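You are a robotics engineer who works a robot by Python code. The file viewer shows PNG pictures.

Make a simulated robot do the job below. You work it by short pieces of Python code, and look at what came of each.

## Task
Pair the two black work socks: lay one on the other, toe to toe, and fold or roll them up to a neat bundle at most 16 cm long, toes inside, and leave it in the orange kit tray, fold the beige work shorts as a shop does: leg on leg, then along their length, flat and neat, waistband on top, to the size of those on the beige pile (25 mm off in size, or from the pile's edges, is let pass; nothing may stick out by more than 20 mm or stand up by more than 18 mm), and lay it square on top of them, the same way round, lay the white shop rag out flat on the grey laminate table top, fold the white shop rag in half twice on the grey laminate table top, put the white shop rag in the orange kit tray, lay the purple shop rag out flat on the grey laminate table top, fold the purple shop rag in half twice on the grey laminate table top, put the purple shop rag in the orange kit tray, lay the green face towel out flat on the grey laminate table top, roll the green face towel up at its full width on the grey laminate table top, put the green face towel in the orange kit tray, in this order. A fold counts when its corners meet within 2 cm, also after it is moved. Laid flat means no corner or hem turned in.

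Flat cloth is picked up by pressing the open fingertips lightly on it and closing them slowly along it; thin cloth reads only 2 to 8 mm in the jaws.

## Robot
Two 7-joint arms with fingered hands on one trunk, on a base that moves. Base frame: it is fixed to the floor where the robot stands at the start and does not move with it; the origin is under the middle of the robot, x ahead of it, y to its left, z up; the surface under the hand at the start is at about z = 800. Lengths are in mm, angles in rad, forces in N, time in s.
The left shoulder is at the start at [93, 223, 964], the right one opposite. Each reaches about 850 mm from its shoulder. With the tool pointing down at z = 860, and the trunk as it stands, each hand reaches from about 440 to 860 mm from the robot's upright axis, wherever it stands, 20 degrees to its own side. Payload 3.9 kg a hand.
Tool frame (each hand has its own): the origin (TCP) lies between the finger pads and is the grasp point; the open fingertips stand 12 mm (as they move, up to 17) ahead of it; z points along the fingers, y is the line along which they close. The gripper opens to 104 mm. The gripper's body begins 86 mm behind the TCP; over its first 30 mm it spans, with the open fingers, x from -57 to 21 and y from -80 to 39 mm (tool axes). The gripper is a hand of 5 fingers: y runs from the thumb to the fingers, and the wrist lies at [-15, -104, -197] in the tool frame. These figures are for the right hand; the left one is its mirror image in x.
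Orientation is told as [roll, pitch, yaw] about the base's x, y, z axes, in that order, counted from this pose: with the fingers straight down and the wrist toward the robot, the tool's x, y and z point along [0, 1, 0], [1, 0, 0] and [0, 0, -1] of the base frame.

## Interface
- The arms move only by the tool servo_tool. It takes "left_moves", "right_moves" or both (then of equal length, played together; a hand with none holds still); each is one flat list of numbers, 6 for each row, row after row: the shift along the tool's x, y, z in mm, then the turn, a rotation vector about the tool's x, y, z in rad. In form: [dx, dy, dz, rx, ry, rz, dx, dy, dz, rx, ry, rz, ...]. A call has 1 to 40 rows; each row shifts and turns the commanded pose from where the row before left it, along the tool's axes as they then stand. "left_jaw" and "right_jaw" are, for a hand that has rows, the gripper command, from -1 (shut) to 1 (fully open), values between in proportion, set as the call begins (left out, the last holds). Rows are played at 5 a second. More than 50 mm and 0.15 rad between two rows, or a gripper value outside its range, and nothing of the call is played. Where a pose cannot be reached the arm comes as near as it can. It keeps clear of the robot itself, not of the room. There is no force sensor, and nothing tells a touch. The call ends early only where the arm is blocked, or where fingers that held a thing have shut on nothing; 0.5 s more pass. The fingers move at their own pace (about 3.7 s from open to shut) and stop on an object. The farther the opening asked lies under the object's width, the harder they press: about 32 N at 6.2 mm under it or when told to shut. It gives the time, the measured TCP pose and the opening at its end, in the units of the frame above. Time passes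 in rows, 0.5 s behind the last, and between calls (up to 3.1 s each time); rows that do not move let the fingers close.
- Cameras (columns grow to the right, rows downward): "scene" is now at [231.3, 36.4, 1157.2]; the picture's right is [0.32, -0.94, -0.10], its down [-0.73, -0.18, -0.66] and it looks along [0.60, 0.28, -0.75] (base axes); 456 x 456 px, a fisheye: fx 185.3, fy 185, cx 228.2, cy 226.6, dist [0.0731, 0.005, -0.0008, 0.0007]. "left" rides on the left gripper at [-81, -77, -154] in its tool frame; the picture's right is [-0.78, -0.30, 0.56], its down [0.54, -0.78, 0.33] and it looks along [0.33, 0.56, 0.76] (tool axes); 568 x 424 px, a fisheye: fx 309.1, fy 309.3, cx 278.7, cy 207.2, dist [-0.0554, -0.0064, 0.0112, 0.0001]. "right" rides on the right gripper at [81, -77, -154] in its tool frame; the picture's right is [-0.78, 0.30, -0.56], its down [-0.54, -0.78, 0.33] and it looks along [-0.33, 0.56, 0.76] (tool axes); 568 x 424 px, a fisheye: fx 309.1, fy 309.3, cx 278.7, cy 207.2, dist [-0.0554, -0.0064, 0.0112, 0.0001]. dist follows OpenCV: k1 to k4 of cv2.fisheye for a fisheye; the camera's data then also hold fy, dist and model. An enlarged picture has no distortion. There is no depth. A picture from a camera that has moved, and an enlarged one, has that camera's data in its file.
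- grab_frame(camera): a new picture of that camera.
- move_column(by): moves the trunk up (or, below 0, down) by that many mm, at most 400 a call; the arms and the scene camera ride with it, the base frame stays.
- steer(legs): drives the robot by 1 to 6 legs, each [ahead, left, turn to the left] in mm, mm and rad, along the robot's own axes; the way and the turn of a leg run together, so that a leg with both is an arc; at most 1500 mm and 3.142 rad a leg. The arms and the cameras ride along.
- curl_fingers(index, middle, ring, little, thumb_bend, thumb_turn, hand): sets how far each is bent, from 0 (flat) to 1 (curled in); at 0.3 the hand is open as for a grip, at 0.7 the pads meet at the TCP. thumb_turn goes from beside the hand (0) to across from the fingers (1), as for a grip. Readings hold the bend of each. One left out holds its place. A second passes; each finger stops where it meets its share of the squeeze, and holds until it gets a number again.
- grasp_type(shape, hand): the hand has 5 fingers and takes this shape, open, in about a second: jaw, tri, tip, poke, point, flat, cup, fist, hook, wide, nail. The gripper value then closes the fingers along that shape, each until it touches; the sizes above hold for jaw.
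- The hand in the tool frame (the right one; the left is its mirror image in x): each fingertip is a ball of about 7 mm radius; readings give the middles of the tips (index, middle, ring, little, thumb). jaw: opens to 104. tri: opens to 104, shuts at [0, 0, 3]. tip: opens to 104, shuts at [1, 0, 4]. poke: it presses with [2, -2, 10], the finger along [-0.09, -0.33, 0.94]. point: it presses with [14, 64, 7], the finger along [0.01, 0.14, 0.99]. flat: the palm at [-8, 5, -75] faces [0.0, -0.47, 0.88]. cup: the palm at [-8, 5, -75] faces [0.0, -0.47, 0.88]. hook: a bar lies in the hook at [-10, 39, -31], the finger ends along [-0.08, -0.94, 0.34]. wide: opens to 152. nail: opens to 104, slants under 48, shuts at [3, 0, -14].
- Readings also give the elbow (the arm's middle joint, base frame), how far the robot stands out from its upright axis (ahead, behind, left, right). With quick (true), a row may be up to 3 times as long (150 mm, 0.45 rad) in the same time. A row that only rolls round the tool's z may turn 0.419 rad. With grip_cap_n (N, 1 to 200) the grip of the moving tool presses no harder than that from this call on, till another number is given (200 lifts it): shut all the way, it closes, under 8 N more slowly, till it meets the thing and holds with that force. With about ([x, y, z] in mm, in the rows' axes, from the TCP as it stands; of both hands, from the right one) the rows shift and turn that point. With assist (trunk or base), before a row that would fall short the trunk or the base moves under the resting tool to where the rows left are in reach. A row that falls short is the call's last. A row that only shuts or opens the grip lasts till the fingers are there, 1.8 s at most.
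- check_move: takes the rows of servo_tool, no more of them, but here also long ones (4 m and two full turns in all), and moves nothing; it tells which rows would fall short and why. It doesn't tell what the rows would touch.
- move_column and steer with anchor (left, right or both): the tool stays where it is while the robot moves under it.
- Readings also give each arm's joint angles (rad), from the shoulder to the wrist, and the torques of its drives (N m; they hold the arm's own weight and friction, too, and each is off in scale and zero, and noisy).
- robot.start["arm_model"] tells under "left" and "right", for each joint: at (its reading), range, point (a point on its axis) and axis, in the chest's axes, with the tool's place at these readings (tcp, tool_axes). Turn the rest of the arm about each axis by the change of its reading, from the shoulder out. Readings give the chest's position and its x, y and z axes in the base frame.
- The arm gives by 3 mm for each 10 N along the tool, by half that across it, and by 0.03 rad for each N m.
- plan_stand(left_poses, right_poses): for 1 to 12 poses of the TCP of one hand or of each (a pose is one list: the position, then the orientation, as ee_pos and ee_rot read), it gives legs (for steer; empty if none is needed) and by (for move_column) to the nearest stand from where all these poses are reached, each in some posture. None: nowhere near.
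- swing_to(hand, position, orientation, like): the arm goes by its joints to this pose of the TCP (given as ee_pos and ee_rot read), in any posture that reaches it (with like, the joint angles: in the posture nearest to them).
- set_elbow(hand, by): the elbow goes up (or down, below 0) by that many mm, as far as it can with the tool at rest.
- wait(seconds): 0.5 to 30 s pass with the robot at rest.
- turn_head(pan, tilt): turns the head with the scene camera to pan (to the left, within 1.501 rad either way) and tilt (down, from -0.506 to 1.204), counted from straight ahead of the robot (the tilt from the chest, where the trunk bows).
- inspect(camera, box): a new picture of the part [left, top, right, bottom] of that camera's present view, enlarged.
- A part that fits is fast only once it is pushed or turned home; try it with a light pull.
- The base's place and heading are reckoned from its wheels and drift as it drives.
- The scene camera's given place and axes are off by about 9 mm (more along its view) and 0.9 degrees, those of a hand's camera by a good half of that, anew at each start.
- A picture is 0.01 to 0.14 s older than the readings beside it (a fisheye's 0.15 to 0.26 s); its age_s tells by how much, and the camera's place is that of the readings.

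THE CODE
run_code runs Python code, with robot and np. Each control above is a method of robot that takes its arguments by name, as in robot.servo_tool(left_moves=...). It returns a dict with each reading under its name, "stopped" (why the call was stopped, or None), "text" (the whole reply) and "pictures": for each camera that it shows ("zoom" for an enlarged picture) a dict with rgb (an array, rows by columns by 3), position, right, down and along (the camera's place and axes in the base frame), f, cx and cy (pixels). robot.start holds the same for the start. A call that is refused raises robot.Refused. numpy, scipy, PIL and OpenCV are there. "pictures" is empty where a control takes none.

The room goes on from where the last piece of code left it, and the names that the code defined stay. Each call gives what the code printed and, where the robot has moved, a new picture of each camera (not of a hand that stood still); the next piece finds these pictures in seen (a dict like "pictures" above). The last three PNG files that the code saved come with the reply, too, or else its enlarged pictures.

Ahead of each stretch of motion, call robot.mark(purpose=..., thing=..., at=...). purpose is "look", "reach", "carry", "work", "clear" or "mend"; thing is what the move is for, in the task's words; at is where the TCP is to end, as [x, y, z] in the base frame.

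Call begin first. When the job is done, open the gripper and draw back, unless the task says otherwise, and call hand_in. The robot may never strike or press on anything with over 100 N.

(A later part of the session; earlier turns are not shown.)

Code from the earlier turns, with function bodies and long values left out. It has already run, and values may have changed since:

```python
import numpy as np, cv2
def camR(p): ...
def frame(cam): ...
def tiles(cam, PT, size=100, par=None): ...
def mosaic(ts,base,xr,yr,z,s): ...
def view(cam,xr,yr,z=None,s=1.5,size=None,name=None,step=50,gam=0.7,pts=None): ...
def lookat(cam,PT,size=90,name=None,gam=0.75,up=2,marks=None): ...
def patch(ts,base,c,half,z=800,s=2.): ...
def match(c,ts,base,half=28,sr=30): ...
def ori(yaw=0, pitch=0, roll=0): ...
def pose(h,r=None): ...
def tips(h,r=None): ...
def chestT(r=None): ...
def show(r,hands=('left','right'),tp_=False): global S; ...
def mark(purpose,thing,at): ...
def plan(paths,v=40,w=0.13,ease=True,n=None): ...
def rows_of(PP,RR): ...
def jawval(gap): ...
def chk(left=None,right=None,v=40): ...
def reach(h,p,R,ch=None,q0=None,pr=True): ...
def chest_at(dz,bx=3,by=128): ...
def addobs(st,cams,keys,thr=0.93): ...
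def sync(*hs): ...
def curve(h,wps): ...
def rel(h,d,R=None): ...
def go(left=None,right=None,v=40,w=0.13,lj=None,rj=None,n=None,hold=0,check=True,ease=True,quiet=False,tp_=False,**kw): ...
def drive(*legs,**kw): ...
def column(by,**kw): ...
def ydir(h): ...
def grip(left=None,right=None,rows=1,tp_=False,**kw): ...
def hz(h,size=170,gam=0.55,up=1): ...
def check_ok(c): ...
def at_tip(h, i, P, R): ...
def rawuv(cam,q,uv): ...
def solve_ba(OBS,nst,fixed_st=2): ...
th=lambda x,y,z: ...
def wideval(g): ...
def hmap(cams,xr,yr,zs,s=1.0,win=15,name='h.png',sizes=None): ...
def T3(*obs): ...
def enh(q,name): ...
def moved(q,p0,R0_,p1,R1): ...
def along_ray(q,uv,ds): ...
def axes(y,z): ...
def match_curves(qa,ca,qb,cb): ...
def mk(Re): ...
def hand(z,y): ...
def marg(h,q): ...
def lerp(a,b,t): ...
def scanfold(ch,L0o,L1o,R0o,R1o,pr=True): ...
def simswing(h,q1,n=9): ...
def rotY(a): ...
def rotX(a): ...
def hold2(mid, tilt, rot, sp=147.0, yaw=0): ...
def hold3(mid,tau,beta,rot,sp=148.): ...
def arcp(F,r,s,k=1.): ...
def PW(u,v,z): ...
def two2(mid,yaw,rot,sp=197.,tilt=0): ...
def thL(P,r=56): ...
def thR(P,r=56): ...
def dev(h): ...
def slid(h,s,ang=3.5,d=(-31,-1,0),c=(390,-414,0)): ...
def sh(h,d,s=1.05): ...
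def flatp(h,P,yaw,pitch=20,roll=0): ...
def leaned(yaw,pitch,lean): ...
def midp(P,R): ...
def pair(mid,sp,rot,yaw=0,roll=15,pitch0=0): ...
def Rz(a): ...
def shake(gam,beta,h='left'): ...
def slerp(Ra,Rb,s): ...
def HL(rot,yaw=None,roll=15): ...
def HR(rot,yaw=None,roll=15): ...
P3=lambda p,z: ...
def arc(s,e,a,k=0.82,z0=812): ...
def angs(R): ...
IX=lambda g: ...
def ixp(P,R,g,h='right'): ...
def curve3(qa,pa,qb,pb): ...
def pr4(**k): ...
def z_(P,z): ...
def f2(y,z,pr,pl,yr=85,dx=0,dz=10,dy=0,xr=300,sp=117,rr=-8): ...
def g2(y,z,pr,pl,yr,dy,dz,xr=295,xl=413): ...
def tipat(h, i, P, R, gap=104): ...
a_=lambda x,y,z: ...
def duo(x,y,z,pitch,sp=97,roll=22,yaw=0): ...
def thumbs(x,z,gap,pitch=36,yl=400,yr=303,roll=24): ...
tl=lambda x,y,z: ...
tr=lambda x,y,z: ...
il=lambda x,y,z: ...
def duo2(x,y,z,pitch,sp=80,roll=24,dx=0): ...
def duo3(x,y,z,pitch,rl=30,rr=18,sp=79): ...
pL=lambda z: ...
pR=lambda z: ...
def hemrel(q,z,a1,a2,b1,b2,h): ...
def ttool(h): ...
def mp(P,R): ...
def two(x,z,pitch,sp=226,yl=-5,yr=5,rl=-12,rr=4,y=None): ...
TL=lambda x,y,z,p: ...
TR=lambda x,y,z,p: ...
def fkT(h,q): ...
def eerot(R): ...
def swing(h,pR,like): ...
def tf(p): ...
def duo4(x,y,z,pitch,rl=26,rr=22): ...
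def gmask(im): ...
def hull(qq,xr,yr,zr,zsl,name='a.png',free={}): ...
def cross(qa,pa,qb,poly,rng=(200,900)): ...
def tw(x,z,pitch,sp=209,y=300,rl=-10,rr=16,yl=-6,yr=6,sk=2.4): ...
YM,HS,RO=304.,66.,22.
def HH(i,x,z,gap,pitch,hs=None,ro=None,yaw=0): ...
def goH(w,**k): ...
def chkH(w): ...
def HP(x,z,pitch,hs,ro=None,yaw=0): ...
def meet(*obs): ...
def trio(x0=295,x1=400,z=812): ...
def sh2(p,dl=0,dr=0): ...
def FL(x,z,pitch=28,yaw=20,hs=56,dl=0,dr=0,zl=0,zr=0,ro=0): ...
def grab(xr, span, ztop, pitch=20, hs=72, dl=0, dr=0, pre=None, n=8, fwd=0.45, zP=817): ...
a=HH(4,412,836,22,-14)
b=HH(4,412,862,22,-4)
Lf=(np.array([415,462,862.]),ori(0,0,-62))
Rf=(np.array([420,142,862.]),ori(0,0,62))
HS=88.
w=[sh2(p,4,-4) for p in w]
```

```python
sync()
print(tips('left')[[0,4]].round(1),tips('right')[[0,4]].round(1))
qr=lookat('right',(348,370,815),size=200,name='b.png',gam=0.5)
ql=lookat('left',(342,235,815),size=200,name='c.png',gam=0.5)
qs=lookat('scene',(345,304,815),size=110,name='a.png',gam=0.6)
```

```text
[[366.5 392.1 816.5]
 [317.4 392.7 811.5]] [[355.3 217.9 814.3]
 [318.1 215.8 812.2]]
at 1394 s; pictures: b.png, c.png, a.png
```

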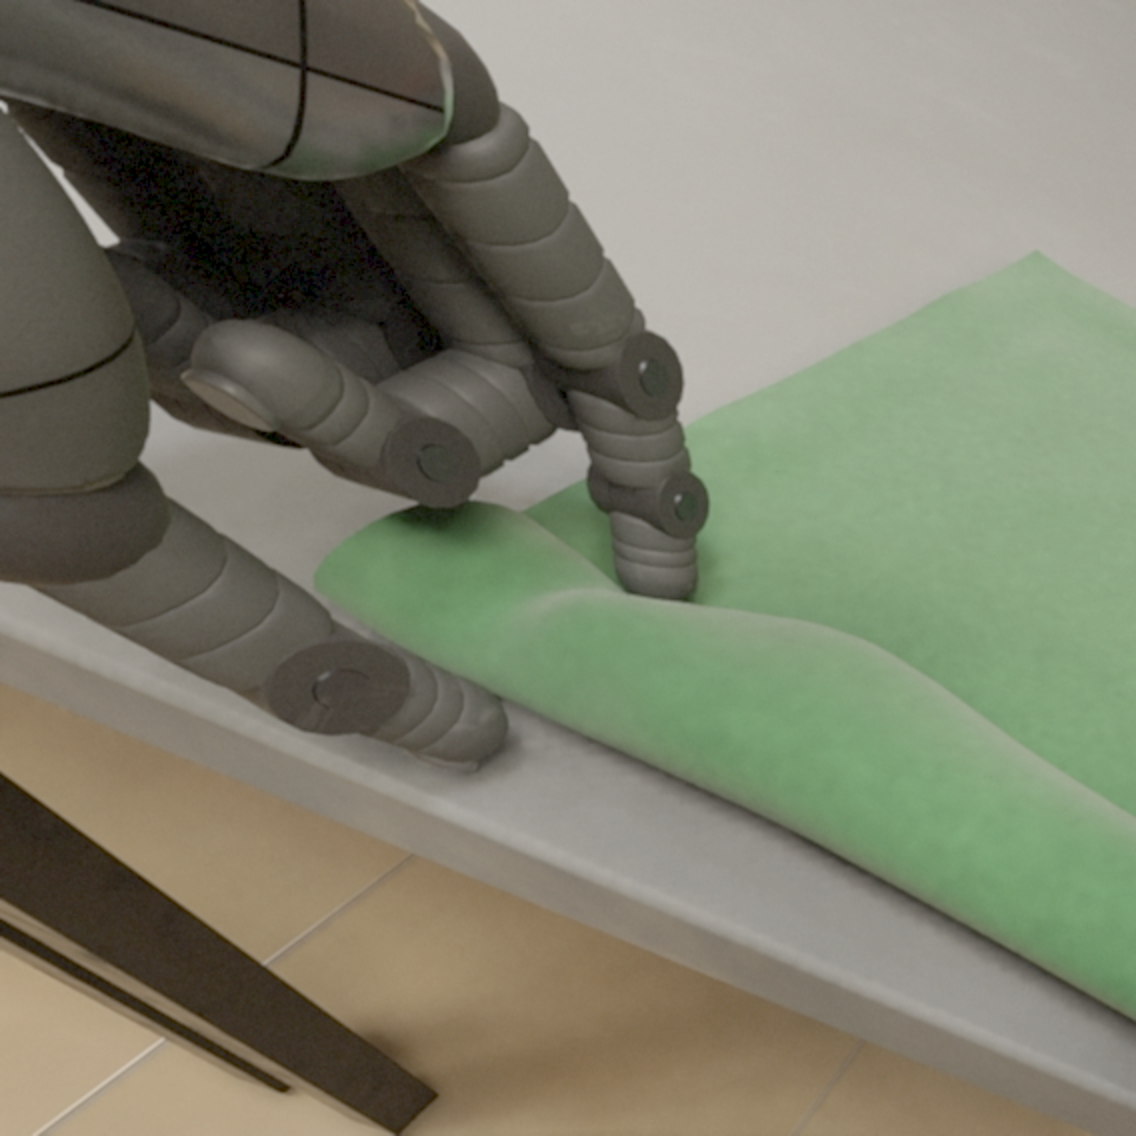

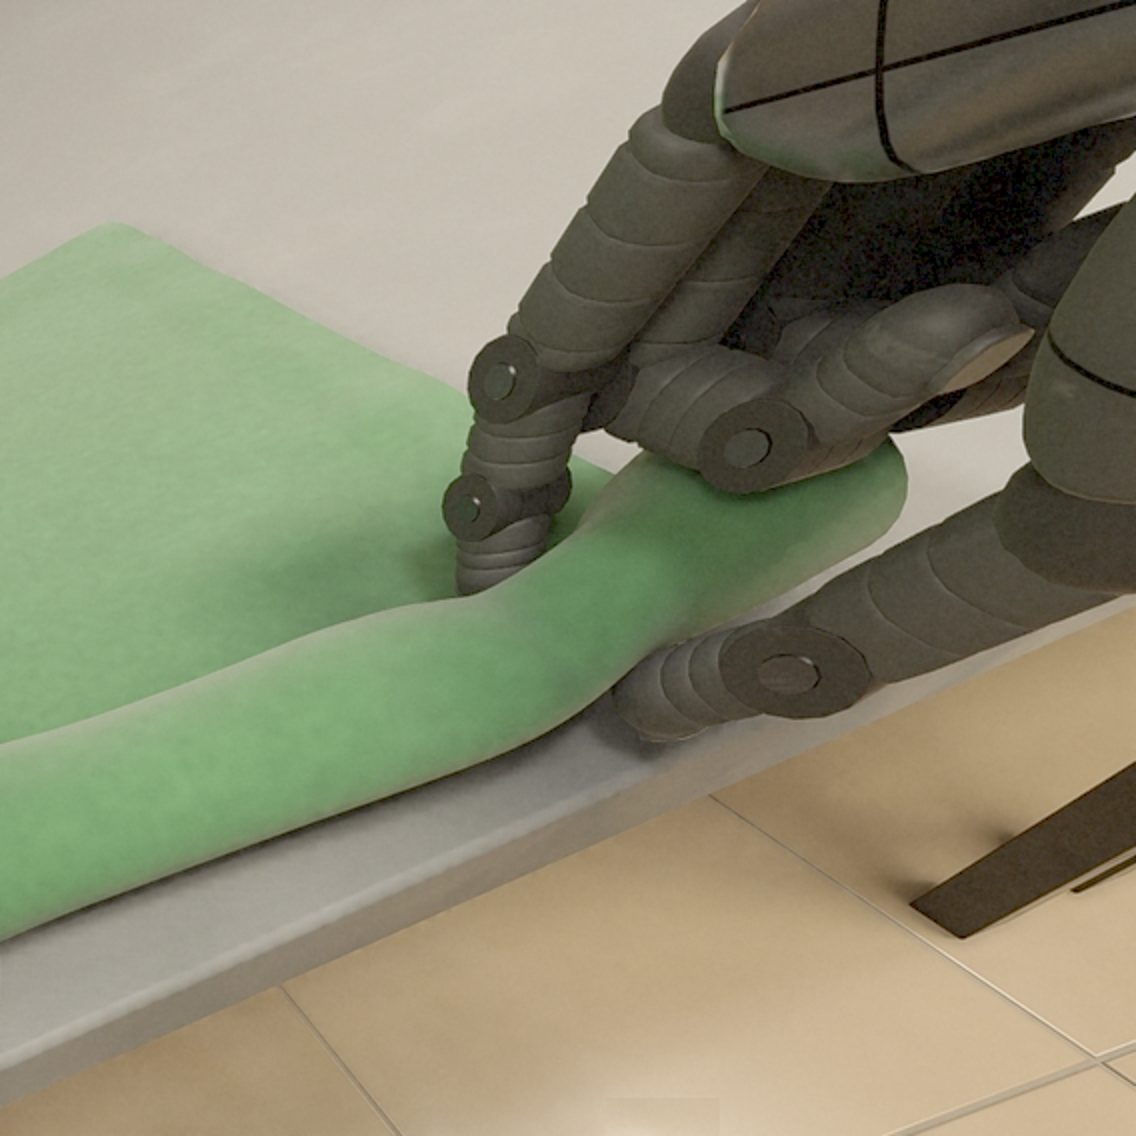

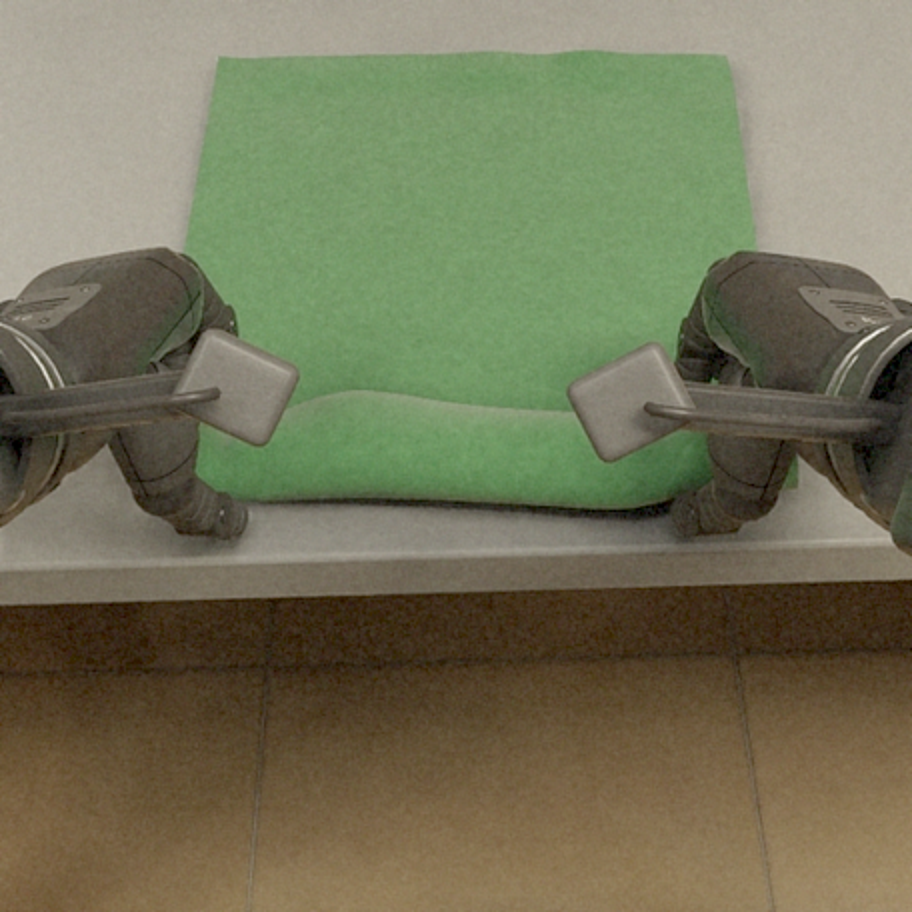

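```python
mark('work','green face towel',(336,YM,822))
w=[sh2(HH(4,318,811,30,20),3,-3),sh2(HH(4,319,810.5,26,31),3,-3)]
goH(w,n=5,lj=jawval(27),rj=jawval(27),hold=1,quiet=True,grip_cap_n=5)
print(tips('left')[[0,4]].round(1).tolist(),tips('right')[[0,4]].round(1).tolist())
goH([sh2(HP(337,818,28,HS),3,-3)],n=3,lj=-1,rj=-1,hold=5,grip_cap_n=6)
print(tips('left')[[0,4]].round(1).tolist(),tips('right')[[0,4]].round(1).tolist())
qr=lookat('right',(345,370,815),size=200,name='b.png',gam=0.5)
ql=lookat('left',(342,235,815),size=200,name='c.png',gam=0.5)
view('scene',(290,440),(130,480),z=815,s=3,name='a.png')
```

```text
[[353.6, 390.3, 830.1], [317.3, 390.6, 809.4]] [[352.3, 216.7, 831.0], [316.7, 215.5, 810.5]]
t 1398.1 stopped None baseT [-122.  279.] 0.015
  left [335.7 392.6 820.8] ypr [  0.1  28.  -13.8] gap 0.0 q [ 0.89  0.9  -1.29  2.37 -0.13 -1.23  1.55] el [ 76. 746. 925.]
  right [334.1 214.9 821.4] ypr [-0.  28.4 13.9] gap 0.0 q [ 0.82  0.71 -1.23  2.35 -0.19 -1.37  1.46] el [ 103. -141.  883.]
[[342.1, 388.7, 819.8], [327.0, 391.8, 811.9]] [[342.7, 217.8, 820.7], [327.7, 216.0, 811.8]]
at 1398 s; pictures: scene, right, left, b.png, c.png, a.png
```

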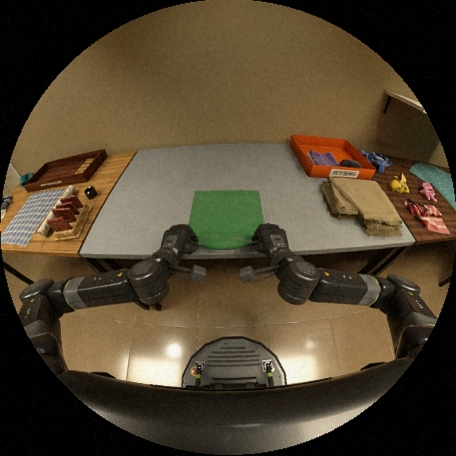

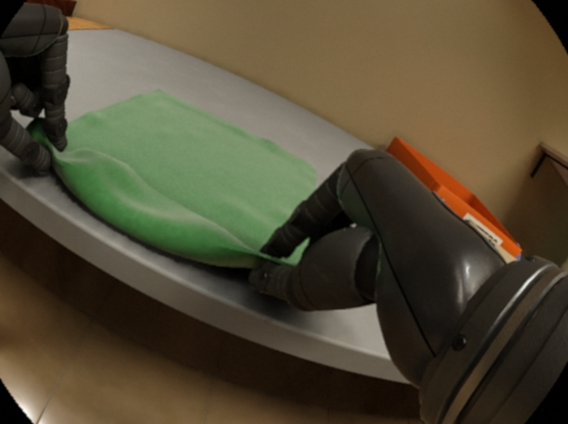

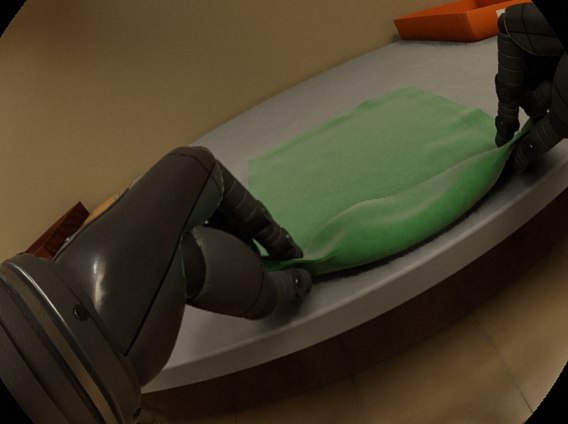

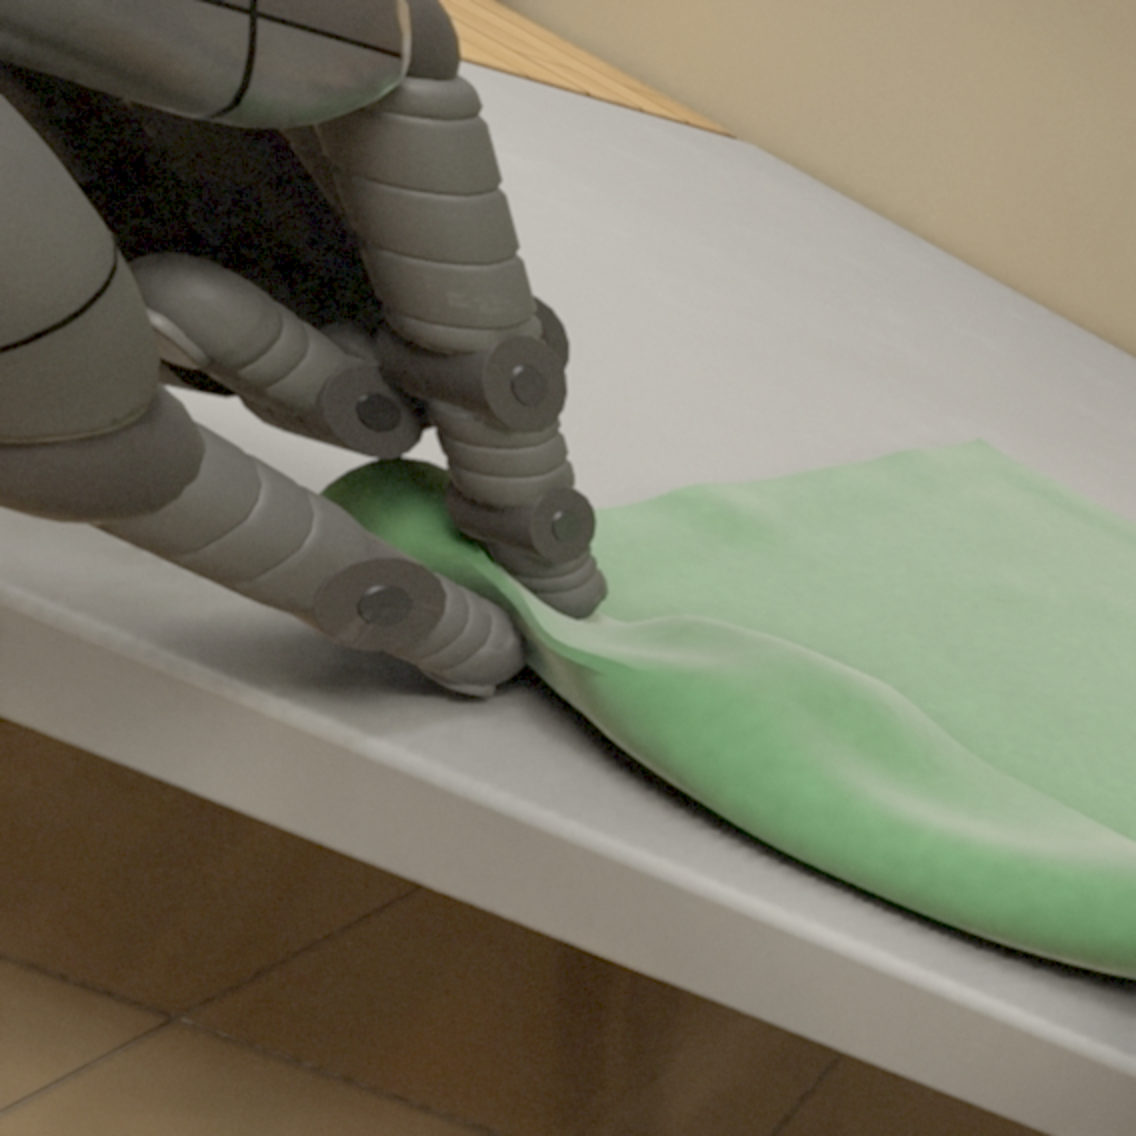

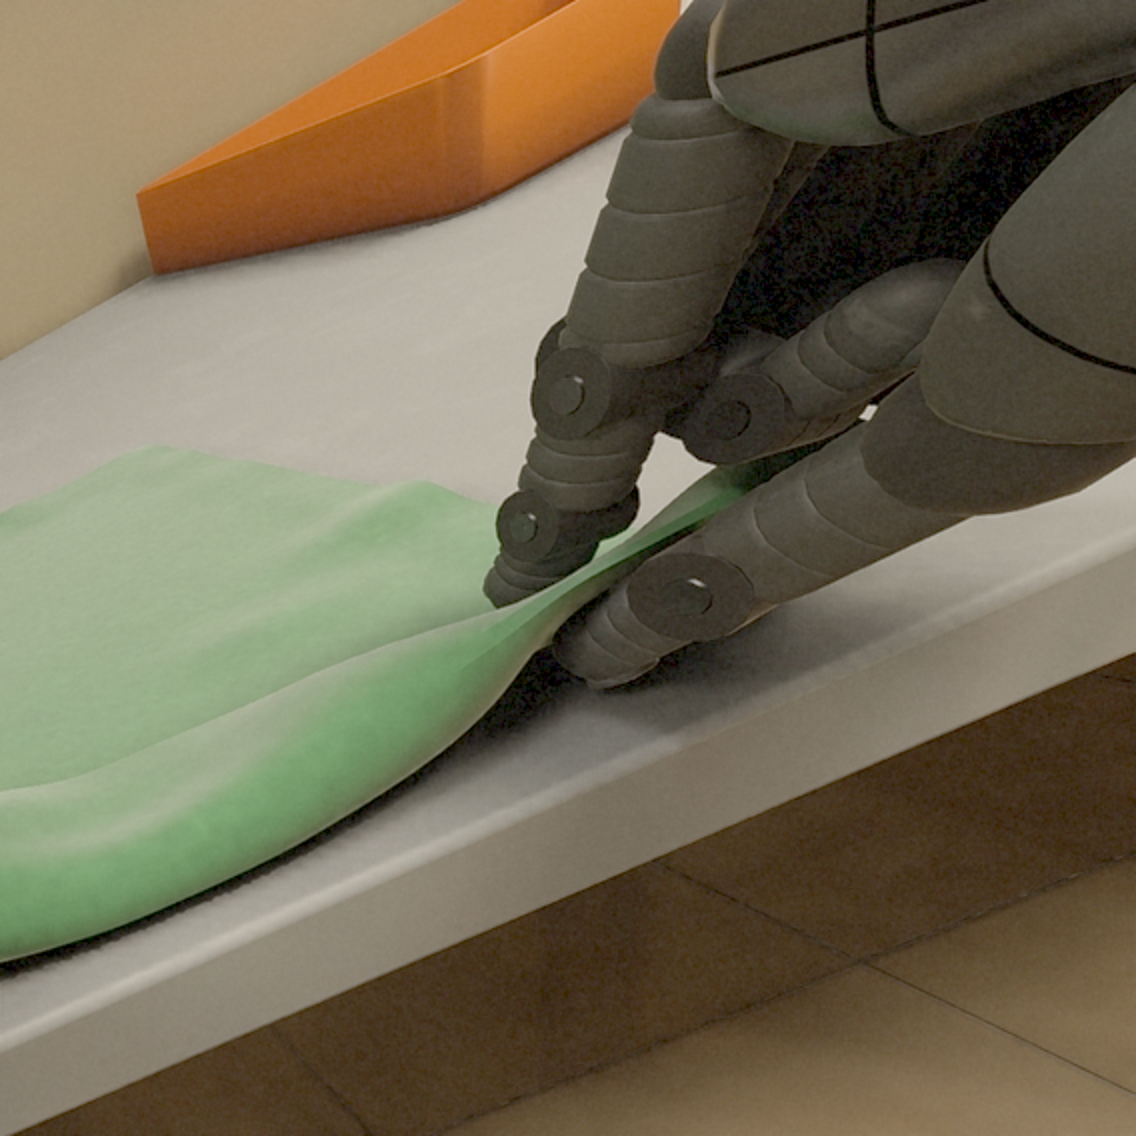

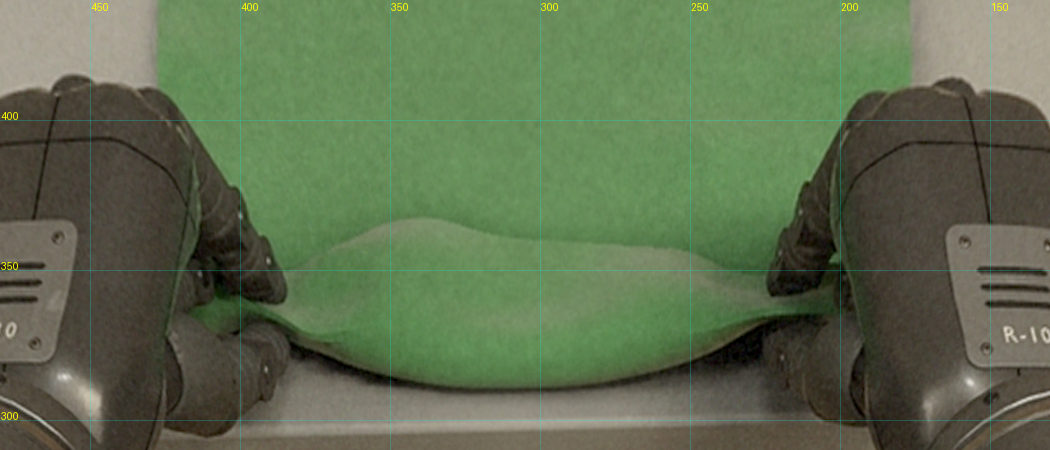

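```python
mark('work','green face towel',(362,YM,836))
w=[sh2(HP(340,827,16,HS+2),2,-2),sh2(HP(349,833,-2,HS+4),2,-2),sh2(HP(362,834,-20,HS+5),2,-2)]
goH(w,n=10,hold=3)
print(tips('left')[[0,4]].round(1).tolist(),tips('right')[[0,4]].round(1).tolist())
trio(315,420,818)
```

```text
t 1400.9 stopped None baseT [-122.  279.] 0.015
  left [362.4 397.  838.2] ypr [ -0.  -19.8 -14.1] gap 0.0 q [ 1.29  0.72 -1.13  1.88  1.15 -1.48  1.16] el [162. 705. 984.]
  right [363.2 210.4 837.9] ypr [ -0.1 -19.8  13.8] gap 0.0 q [ 1.15  0.54 -0.95  1.86  0.99 -1.66  1.18] el [186. -95. 938.]
[[365.5, 393.5, 834.2], [348.9, 396.2, 839.0]] [[367.7, 212.9, 831.8], [350.8, 211.4, 836.4]]
at 1401 s; pictures: scene, right, left, a.png, b.png, c.png
```

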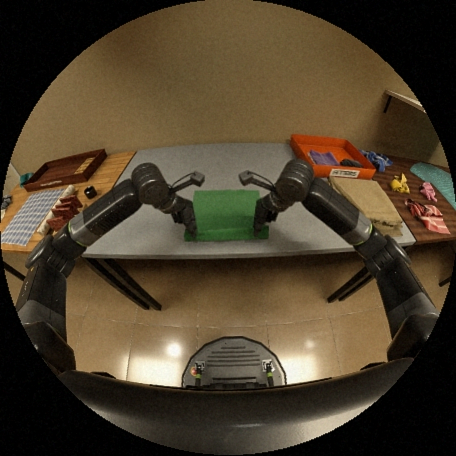

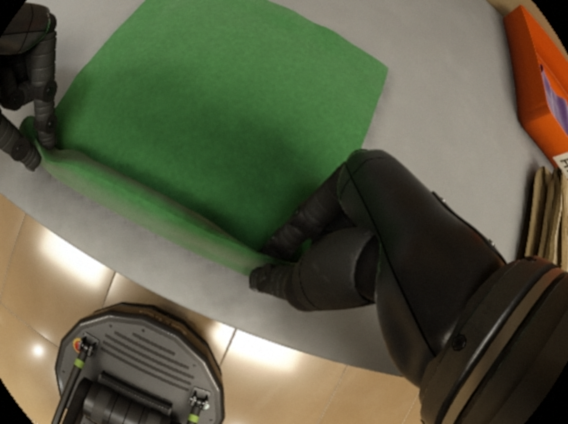

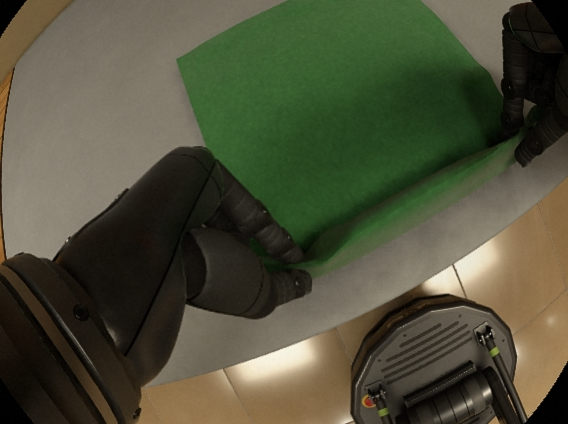

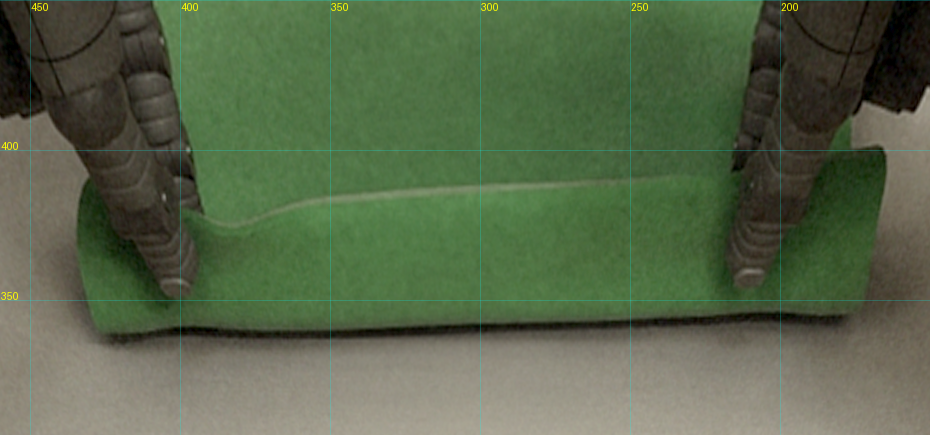

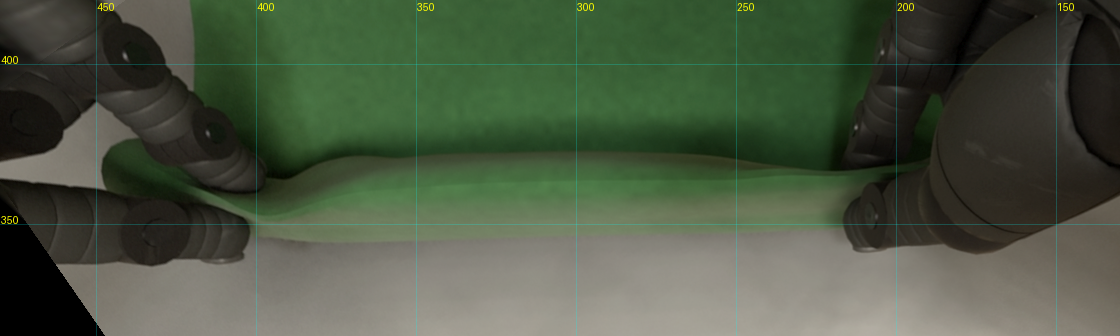

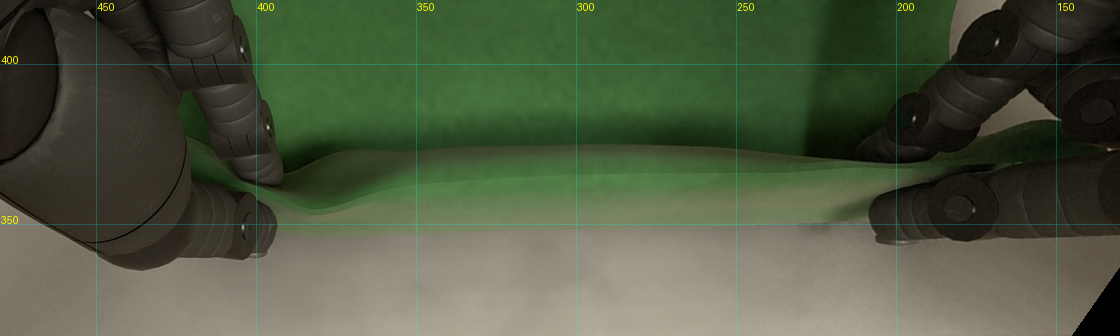

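```python
mark('work','green face towel',(392,YM,825))
w=[sh2(HP(374,831,-30,HS+5),2,-2),sh2(HP(384,826,-38,HS+5),2,-2),sh2(HP(390,822.5,-44,HS+5),2,-2)]
goH(w,n=8,hold=3)
print(tips('left')[[0,4]].round(1).tolist(),tips('right')[[0,4]].round(1).tolist())
trio(335,440,815)
```

```text
t 1403.2 stopped None baseT [-122.  279.] 0.015
  left [391.9 397.1 825.1] ypr [  0.2 -43.8 -14.1] gap 0.0 q [ 1.36  0.49 -1.13  1.31  1.42 -1.69  0.91] el [206. 641. 989.]
  right [392.5 209.5 825.7] ypr [ -0.  -43.9  14. ] gap 0.0 q [ 1.26  0.35 -0.94  1.31  1.24 -1.81  0.97] el [219. -39. 956.]
[[391.9, 394.6, 820.5], [378.2, 396.4, 831.3]] [[394.1, 212.0, 818.3], [380.6, 210.5, 829.3]]
at 1403 s; pictures: scene, right, left, a.png, b.png, c.png
```

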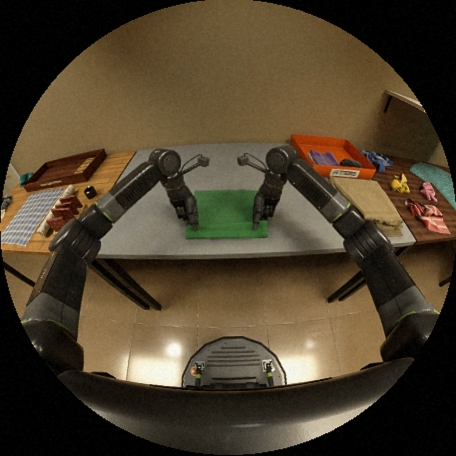

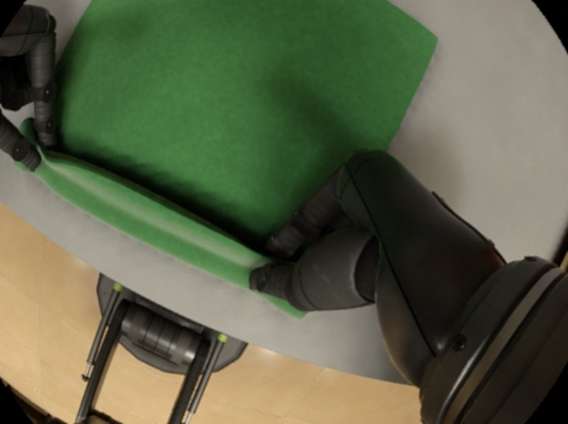

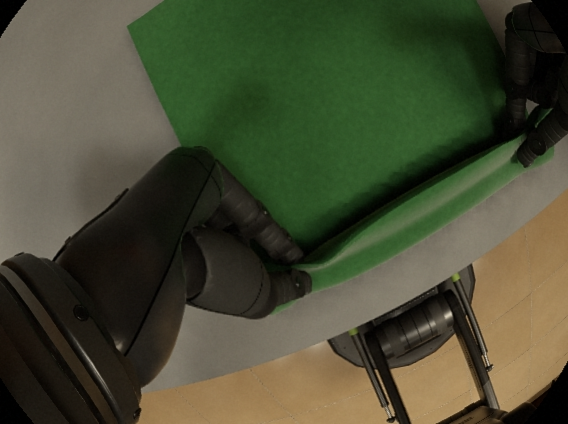

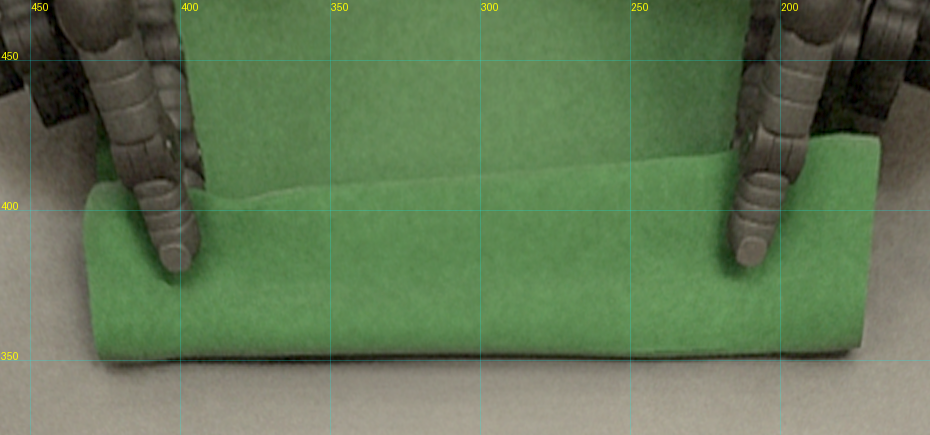

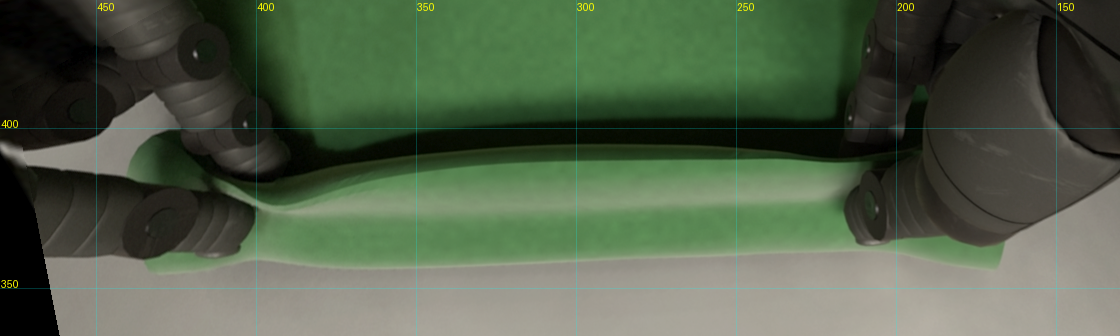

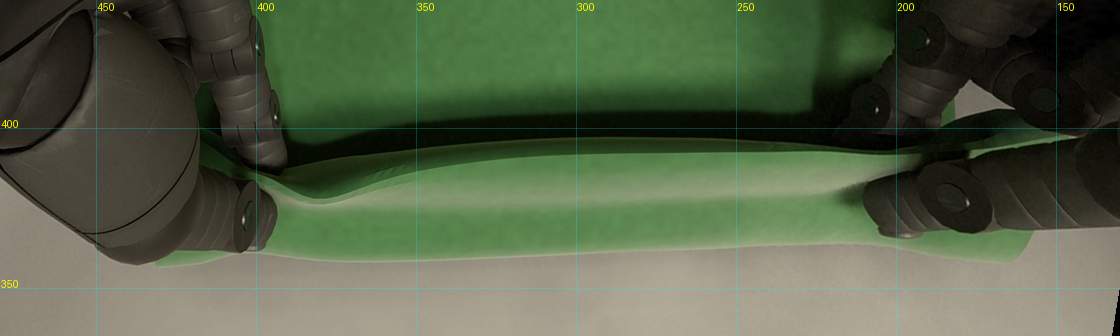

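```python
HS=92.
mark('work','green face towel',(410,YM,824))
goH([sh2(HH(4,382,830.5,10,-35),1,0),sh2(HH(4,385,830,22,-22),1,0)],n=5,lj=jawval(22),rj=jawval(22),hold=1,quiet=True,grip_cap_n=200)
goH([HH(4,392,826,22,-13),HH(4,396,821,22,-4)],n=5,hold=3)
print(tips('left')[[0,4]].round(1).tolist(),tips('right')[[0,4]].round(1).tolist())
trio(335,440,812)
```

```text
t 1406.7 stopped None baseT [-122.  279.] 0.015
  left [412.  396.7 823.1] ypr [  0.1  -3.7 -13.9] gap 23.1 q [ 1.23  0.73 -1.16  1.89  0.85 -1.28  1.17] el [153. 708. 971.]
  right [416.1 210.6 823.6] ypr [-0.  -3.9 13.9] gap 9.9 q [ 1.11  0.56 -1.01  1.86  0.72 -1.44  1.15] el [ 176. -101.  930.]
[[429.5, 396.5, 817.9], [392.8, 395.8, 821.6]] [[428.9, 212.3, 818.7], [405.0, 211.0, 821.3]]
at 1407 s; pictures: scene, right, left, a.png, b.png, c.png
```

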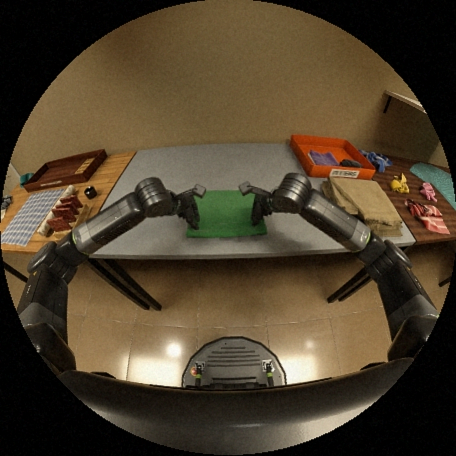

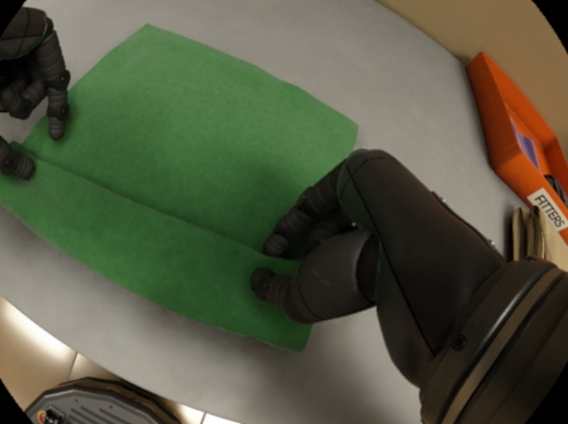

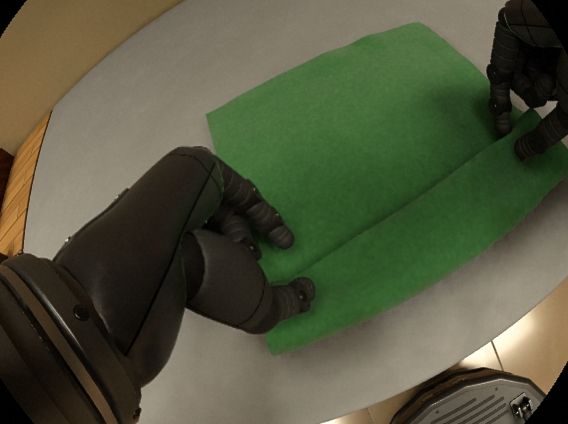

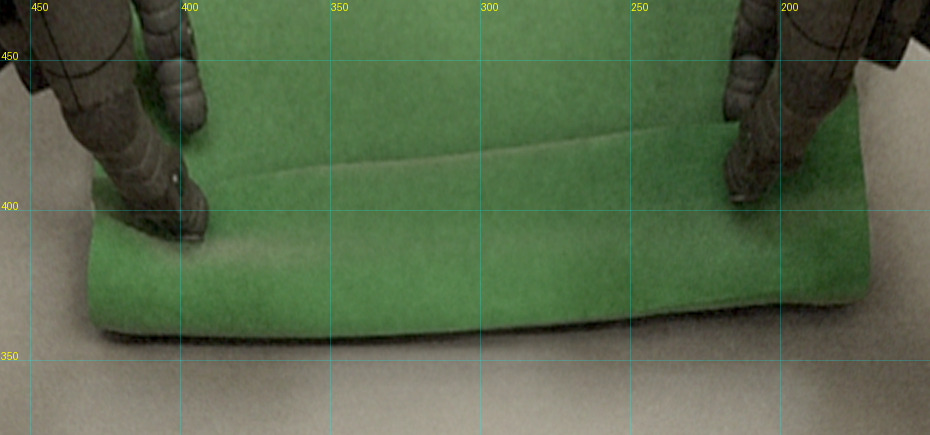

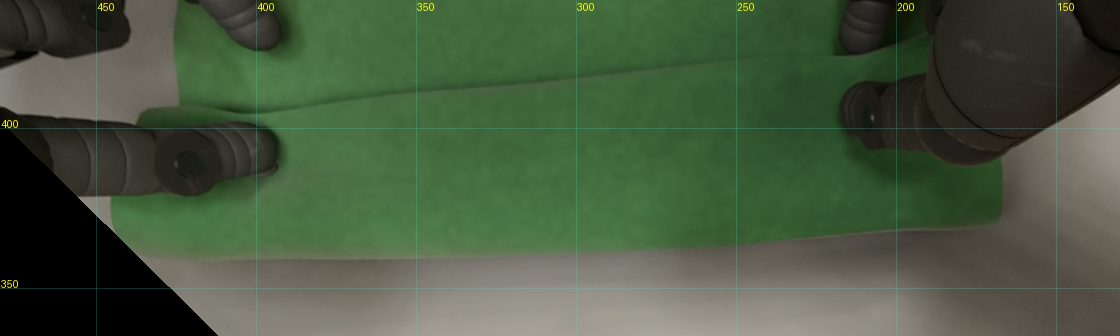

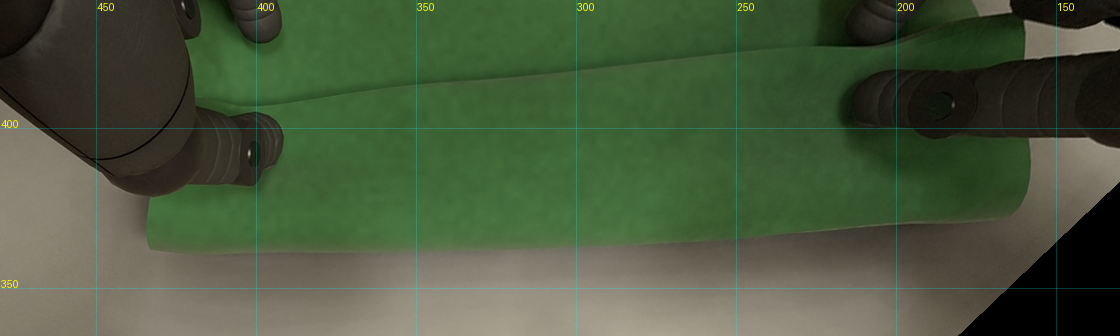

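```python
HS=90.
mark('work','green face towel',(372,YM,822))
iL=lambda x,z,g,p: HH(0,x,z,g,p)[0]
iR=lambda x,z,g,p: HH(0,x,z,g,p)[1]
go(left=[iL(432,819,34,-18)],right=[iR(430,817,34,-20)],n=4,lj=jawval(34),rj=jawval(34),hold=1,quiet=True,grip_cap_n=200)
go(left=[iL(420,820,34,-18)],right=[iR(410,815.5,34,-21)],n=5,hold=2,quiet=True)
print(tips('left')[[0,4]].round(1).tolist(),tips('right')[[0,4]].round(1).tolist())
trio(335,440,812)
```

```text
[[417.4, 396.9, 819.7], [371.6, 397.2, 835.4]] [[411.7, 210.5, 816.8], [366.2, 209.8, 834.6]]
at 1409 s; pictures: scene, right, left, a.png, b.png, c.png
```

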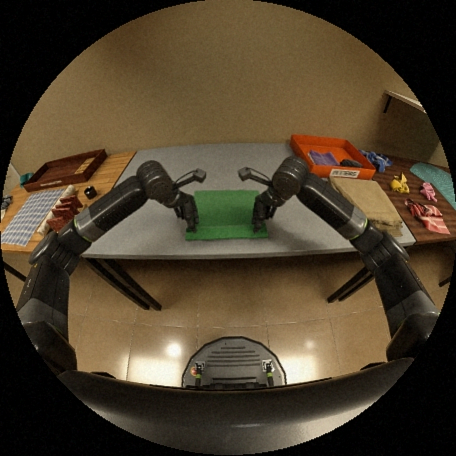

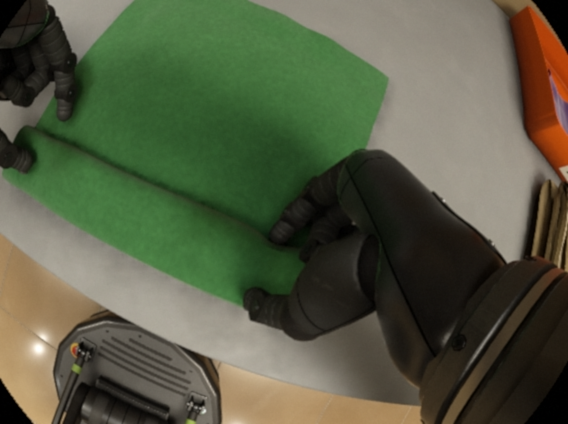

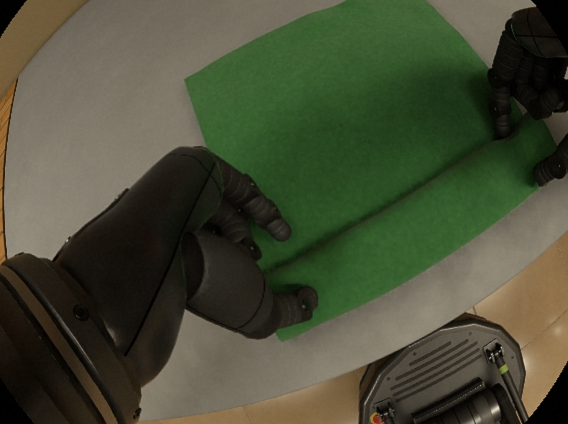

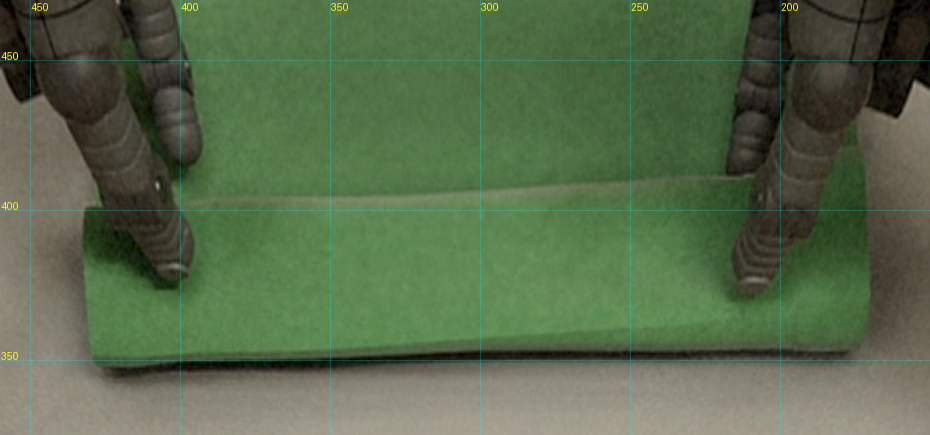

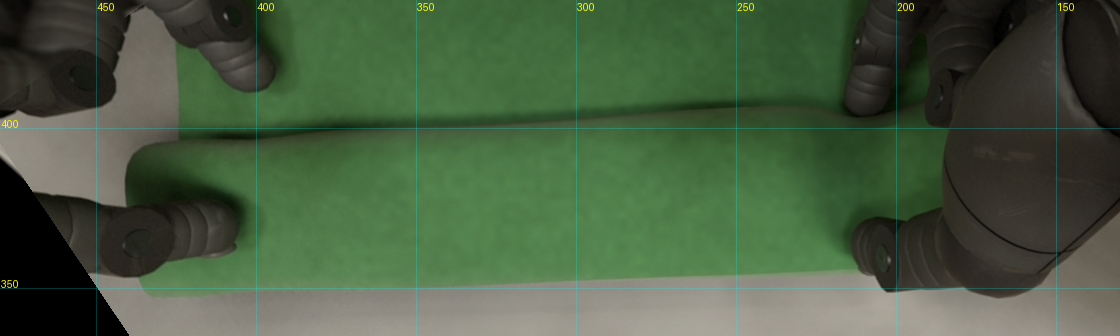

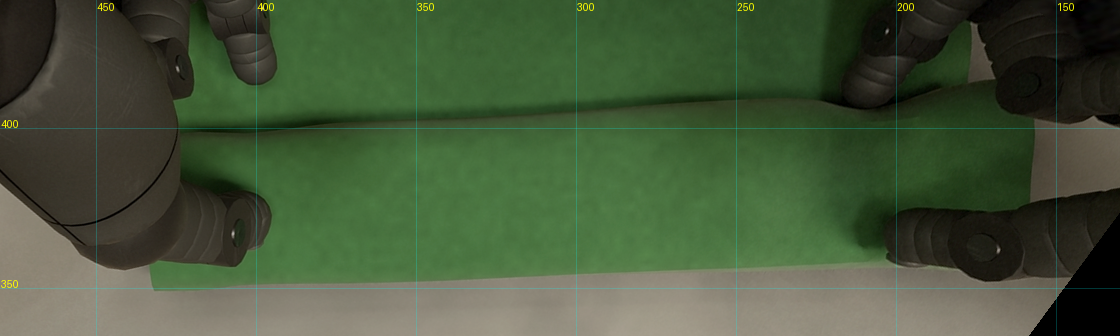

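```python
def pinch_rear(xr,hs=90,dl=0,dr=0,gap=24,pitch=30,zt=810,zP=817,dx=13,pre=None,n=9):
    w=(pre or [])+[sh2(HH(4,xr-12,826,gap+3,pitch-10,hs),dl,dr),sh2(HH(4,xr-9,zt,gap,pitch,hs),dl,dr)]
    goH(w,n=n,lj=jawval(gap),rj=jawval(gap),hold=1,quiet=True,grip_cap_n=200)
    print('open',tips('left')[[0,4]].round(1).tolist(),tips('right')[[0,4]].round(1).tolist())
    goH([sh2(HP(xr+dx,zP,pitch-2,hs),dl,dr)],n=3,lj=-1,rj=-1,hold=5,quiet=True,grip_cap_n=6)
    print('shut',tips('left')[[0,4]].round(1).tolist(),tips('right')[[0,4]].round(1).tolist())
YM=302.
mark('work','green face towel',(368,YM,820))
pinch_rear(354,dl=-1,dr=2,pre=[sh2(HH(4,358,842,30,0),-1,2)])
trio(325,430,815)
```

```text
open [[375.6, 391.4, 828.8], [340.8, 391.9, 809.3]] [[381.1, 211.7, 829.1], [347.3, 211.8, 810.7]]
shut [[369.0, 391.0, 820.0], [353.6, 391.9, 812.0]] [[378.8, 212.7, 821.5], [364.3, 211.6, 814.1]]
at 1414 s; pictures: scene, right, left, a.png, b.png, c.png
```

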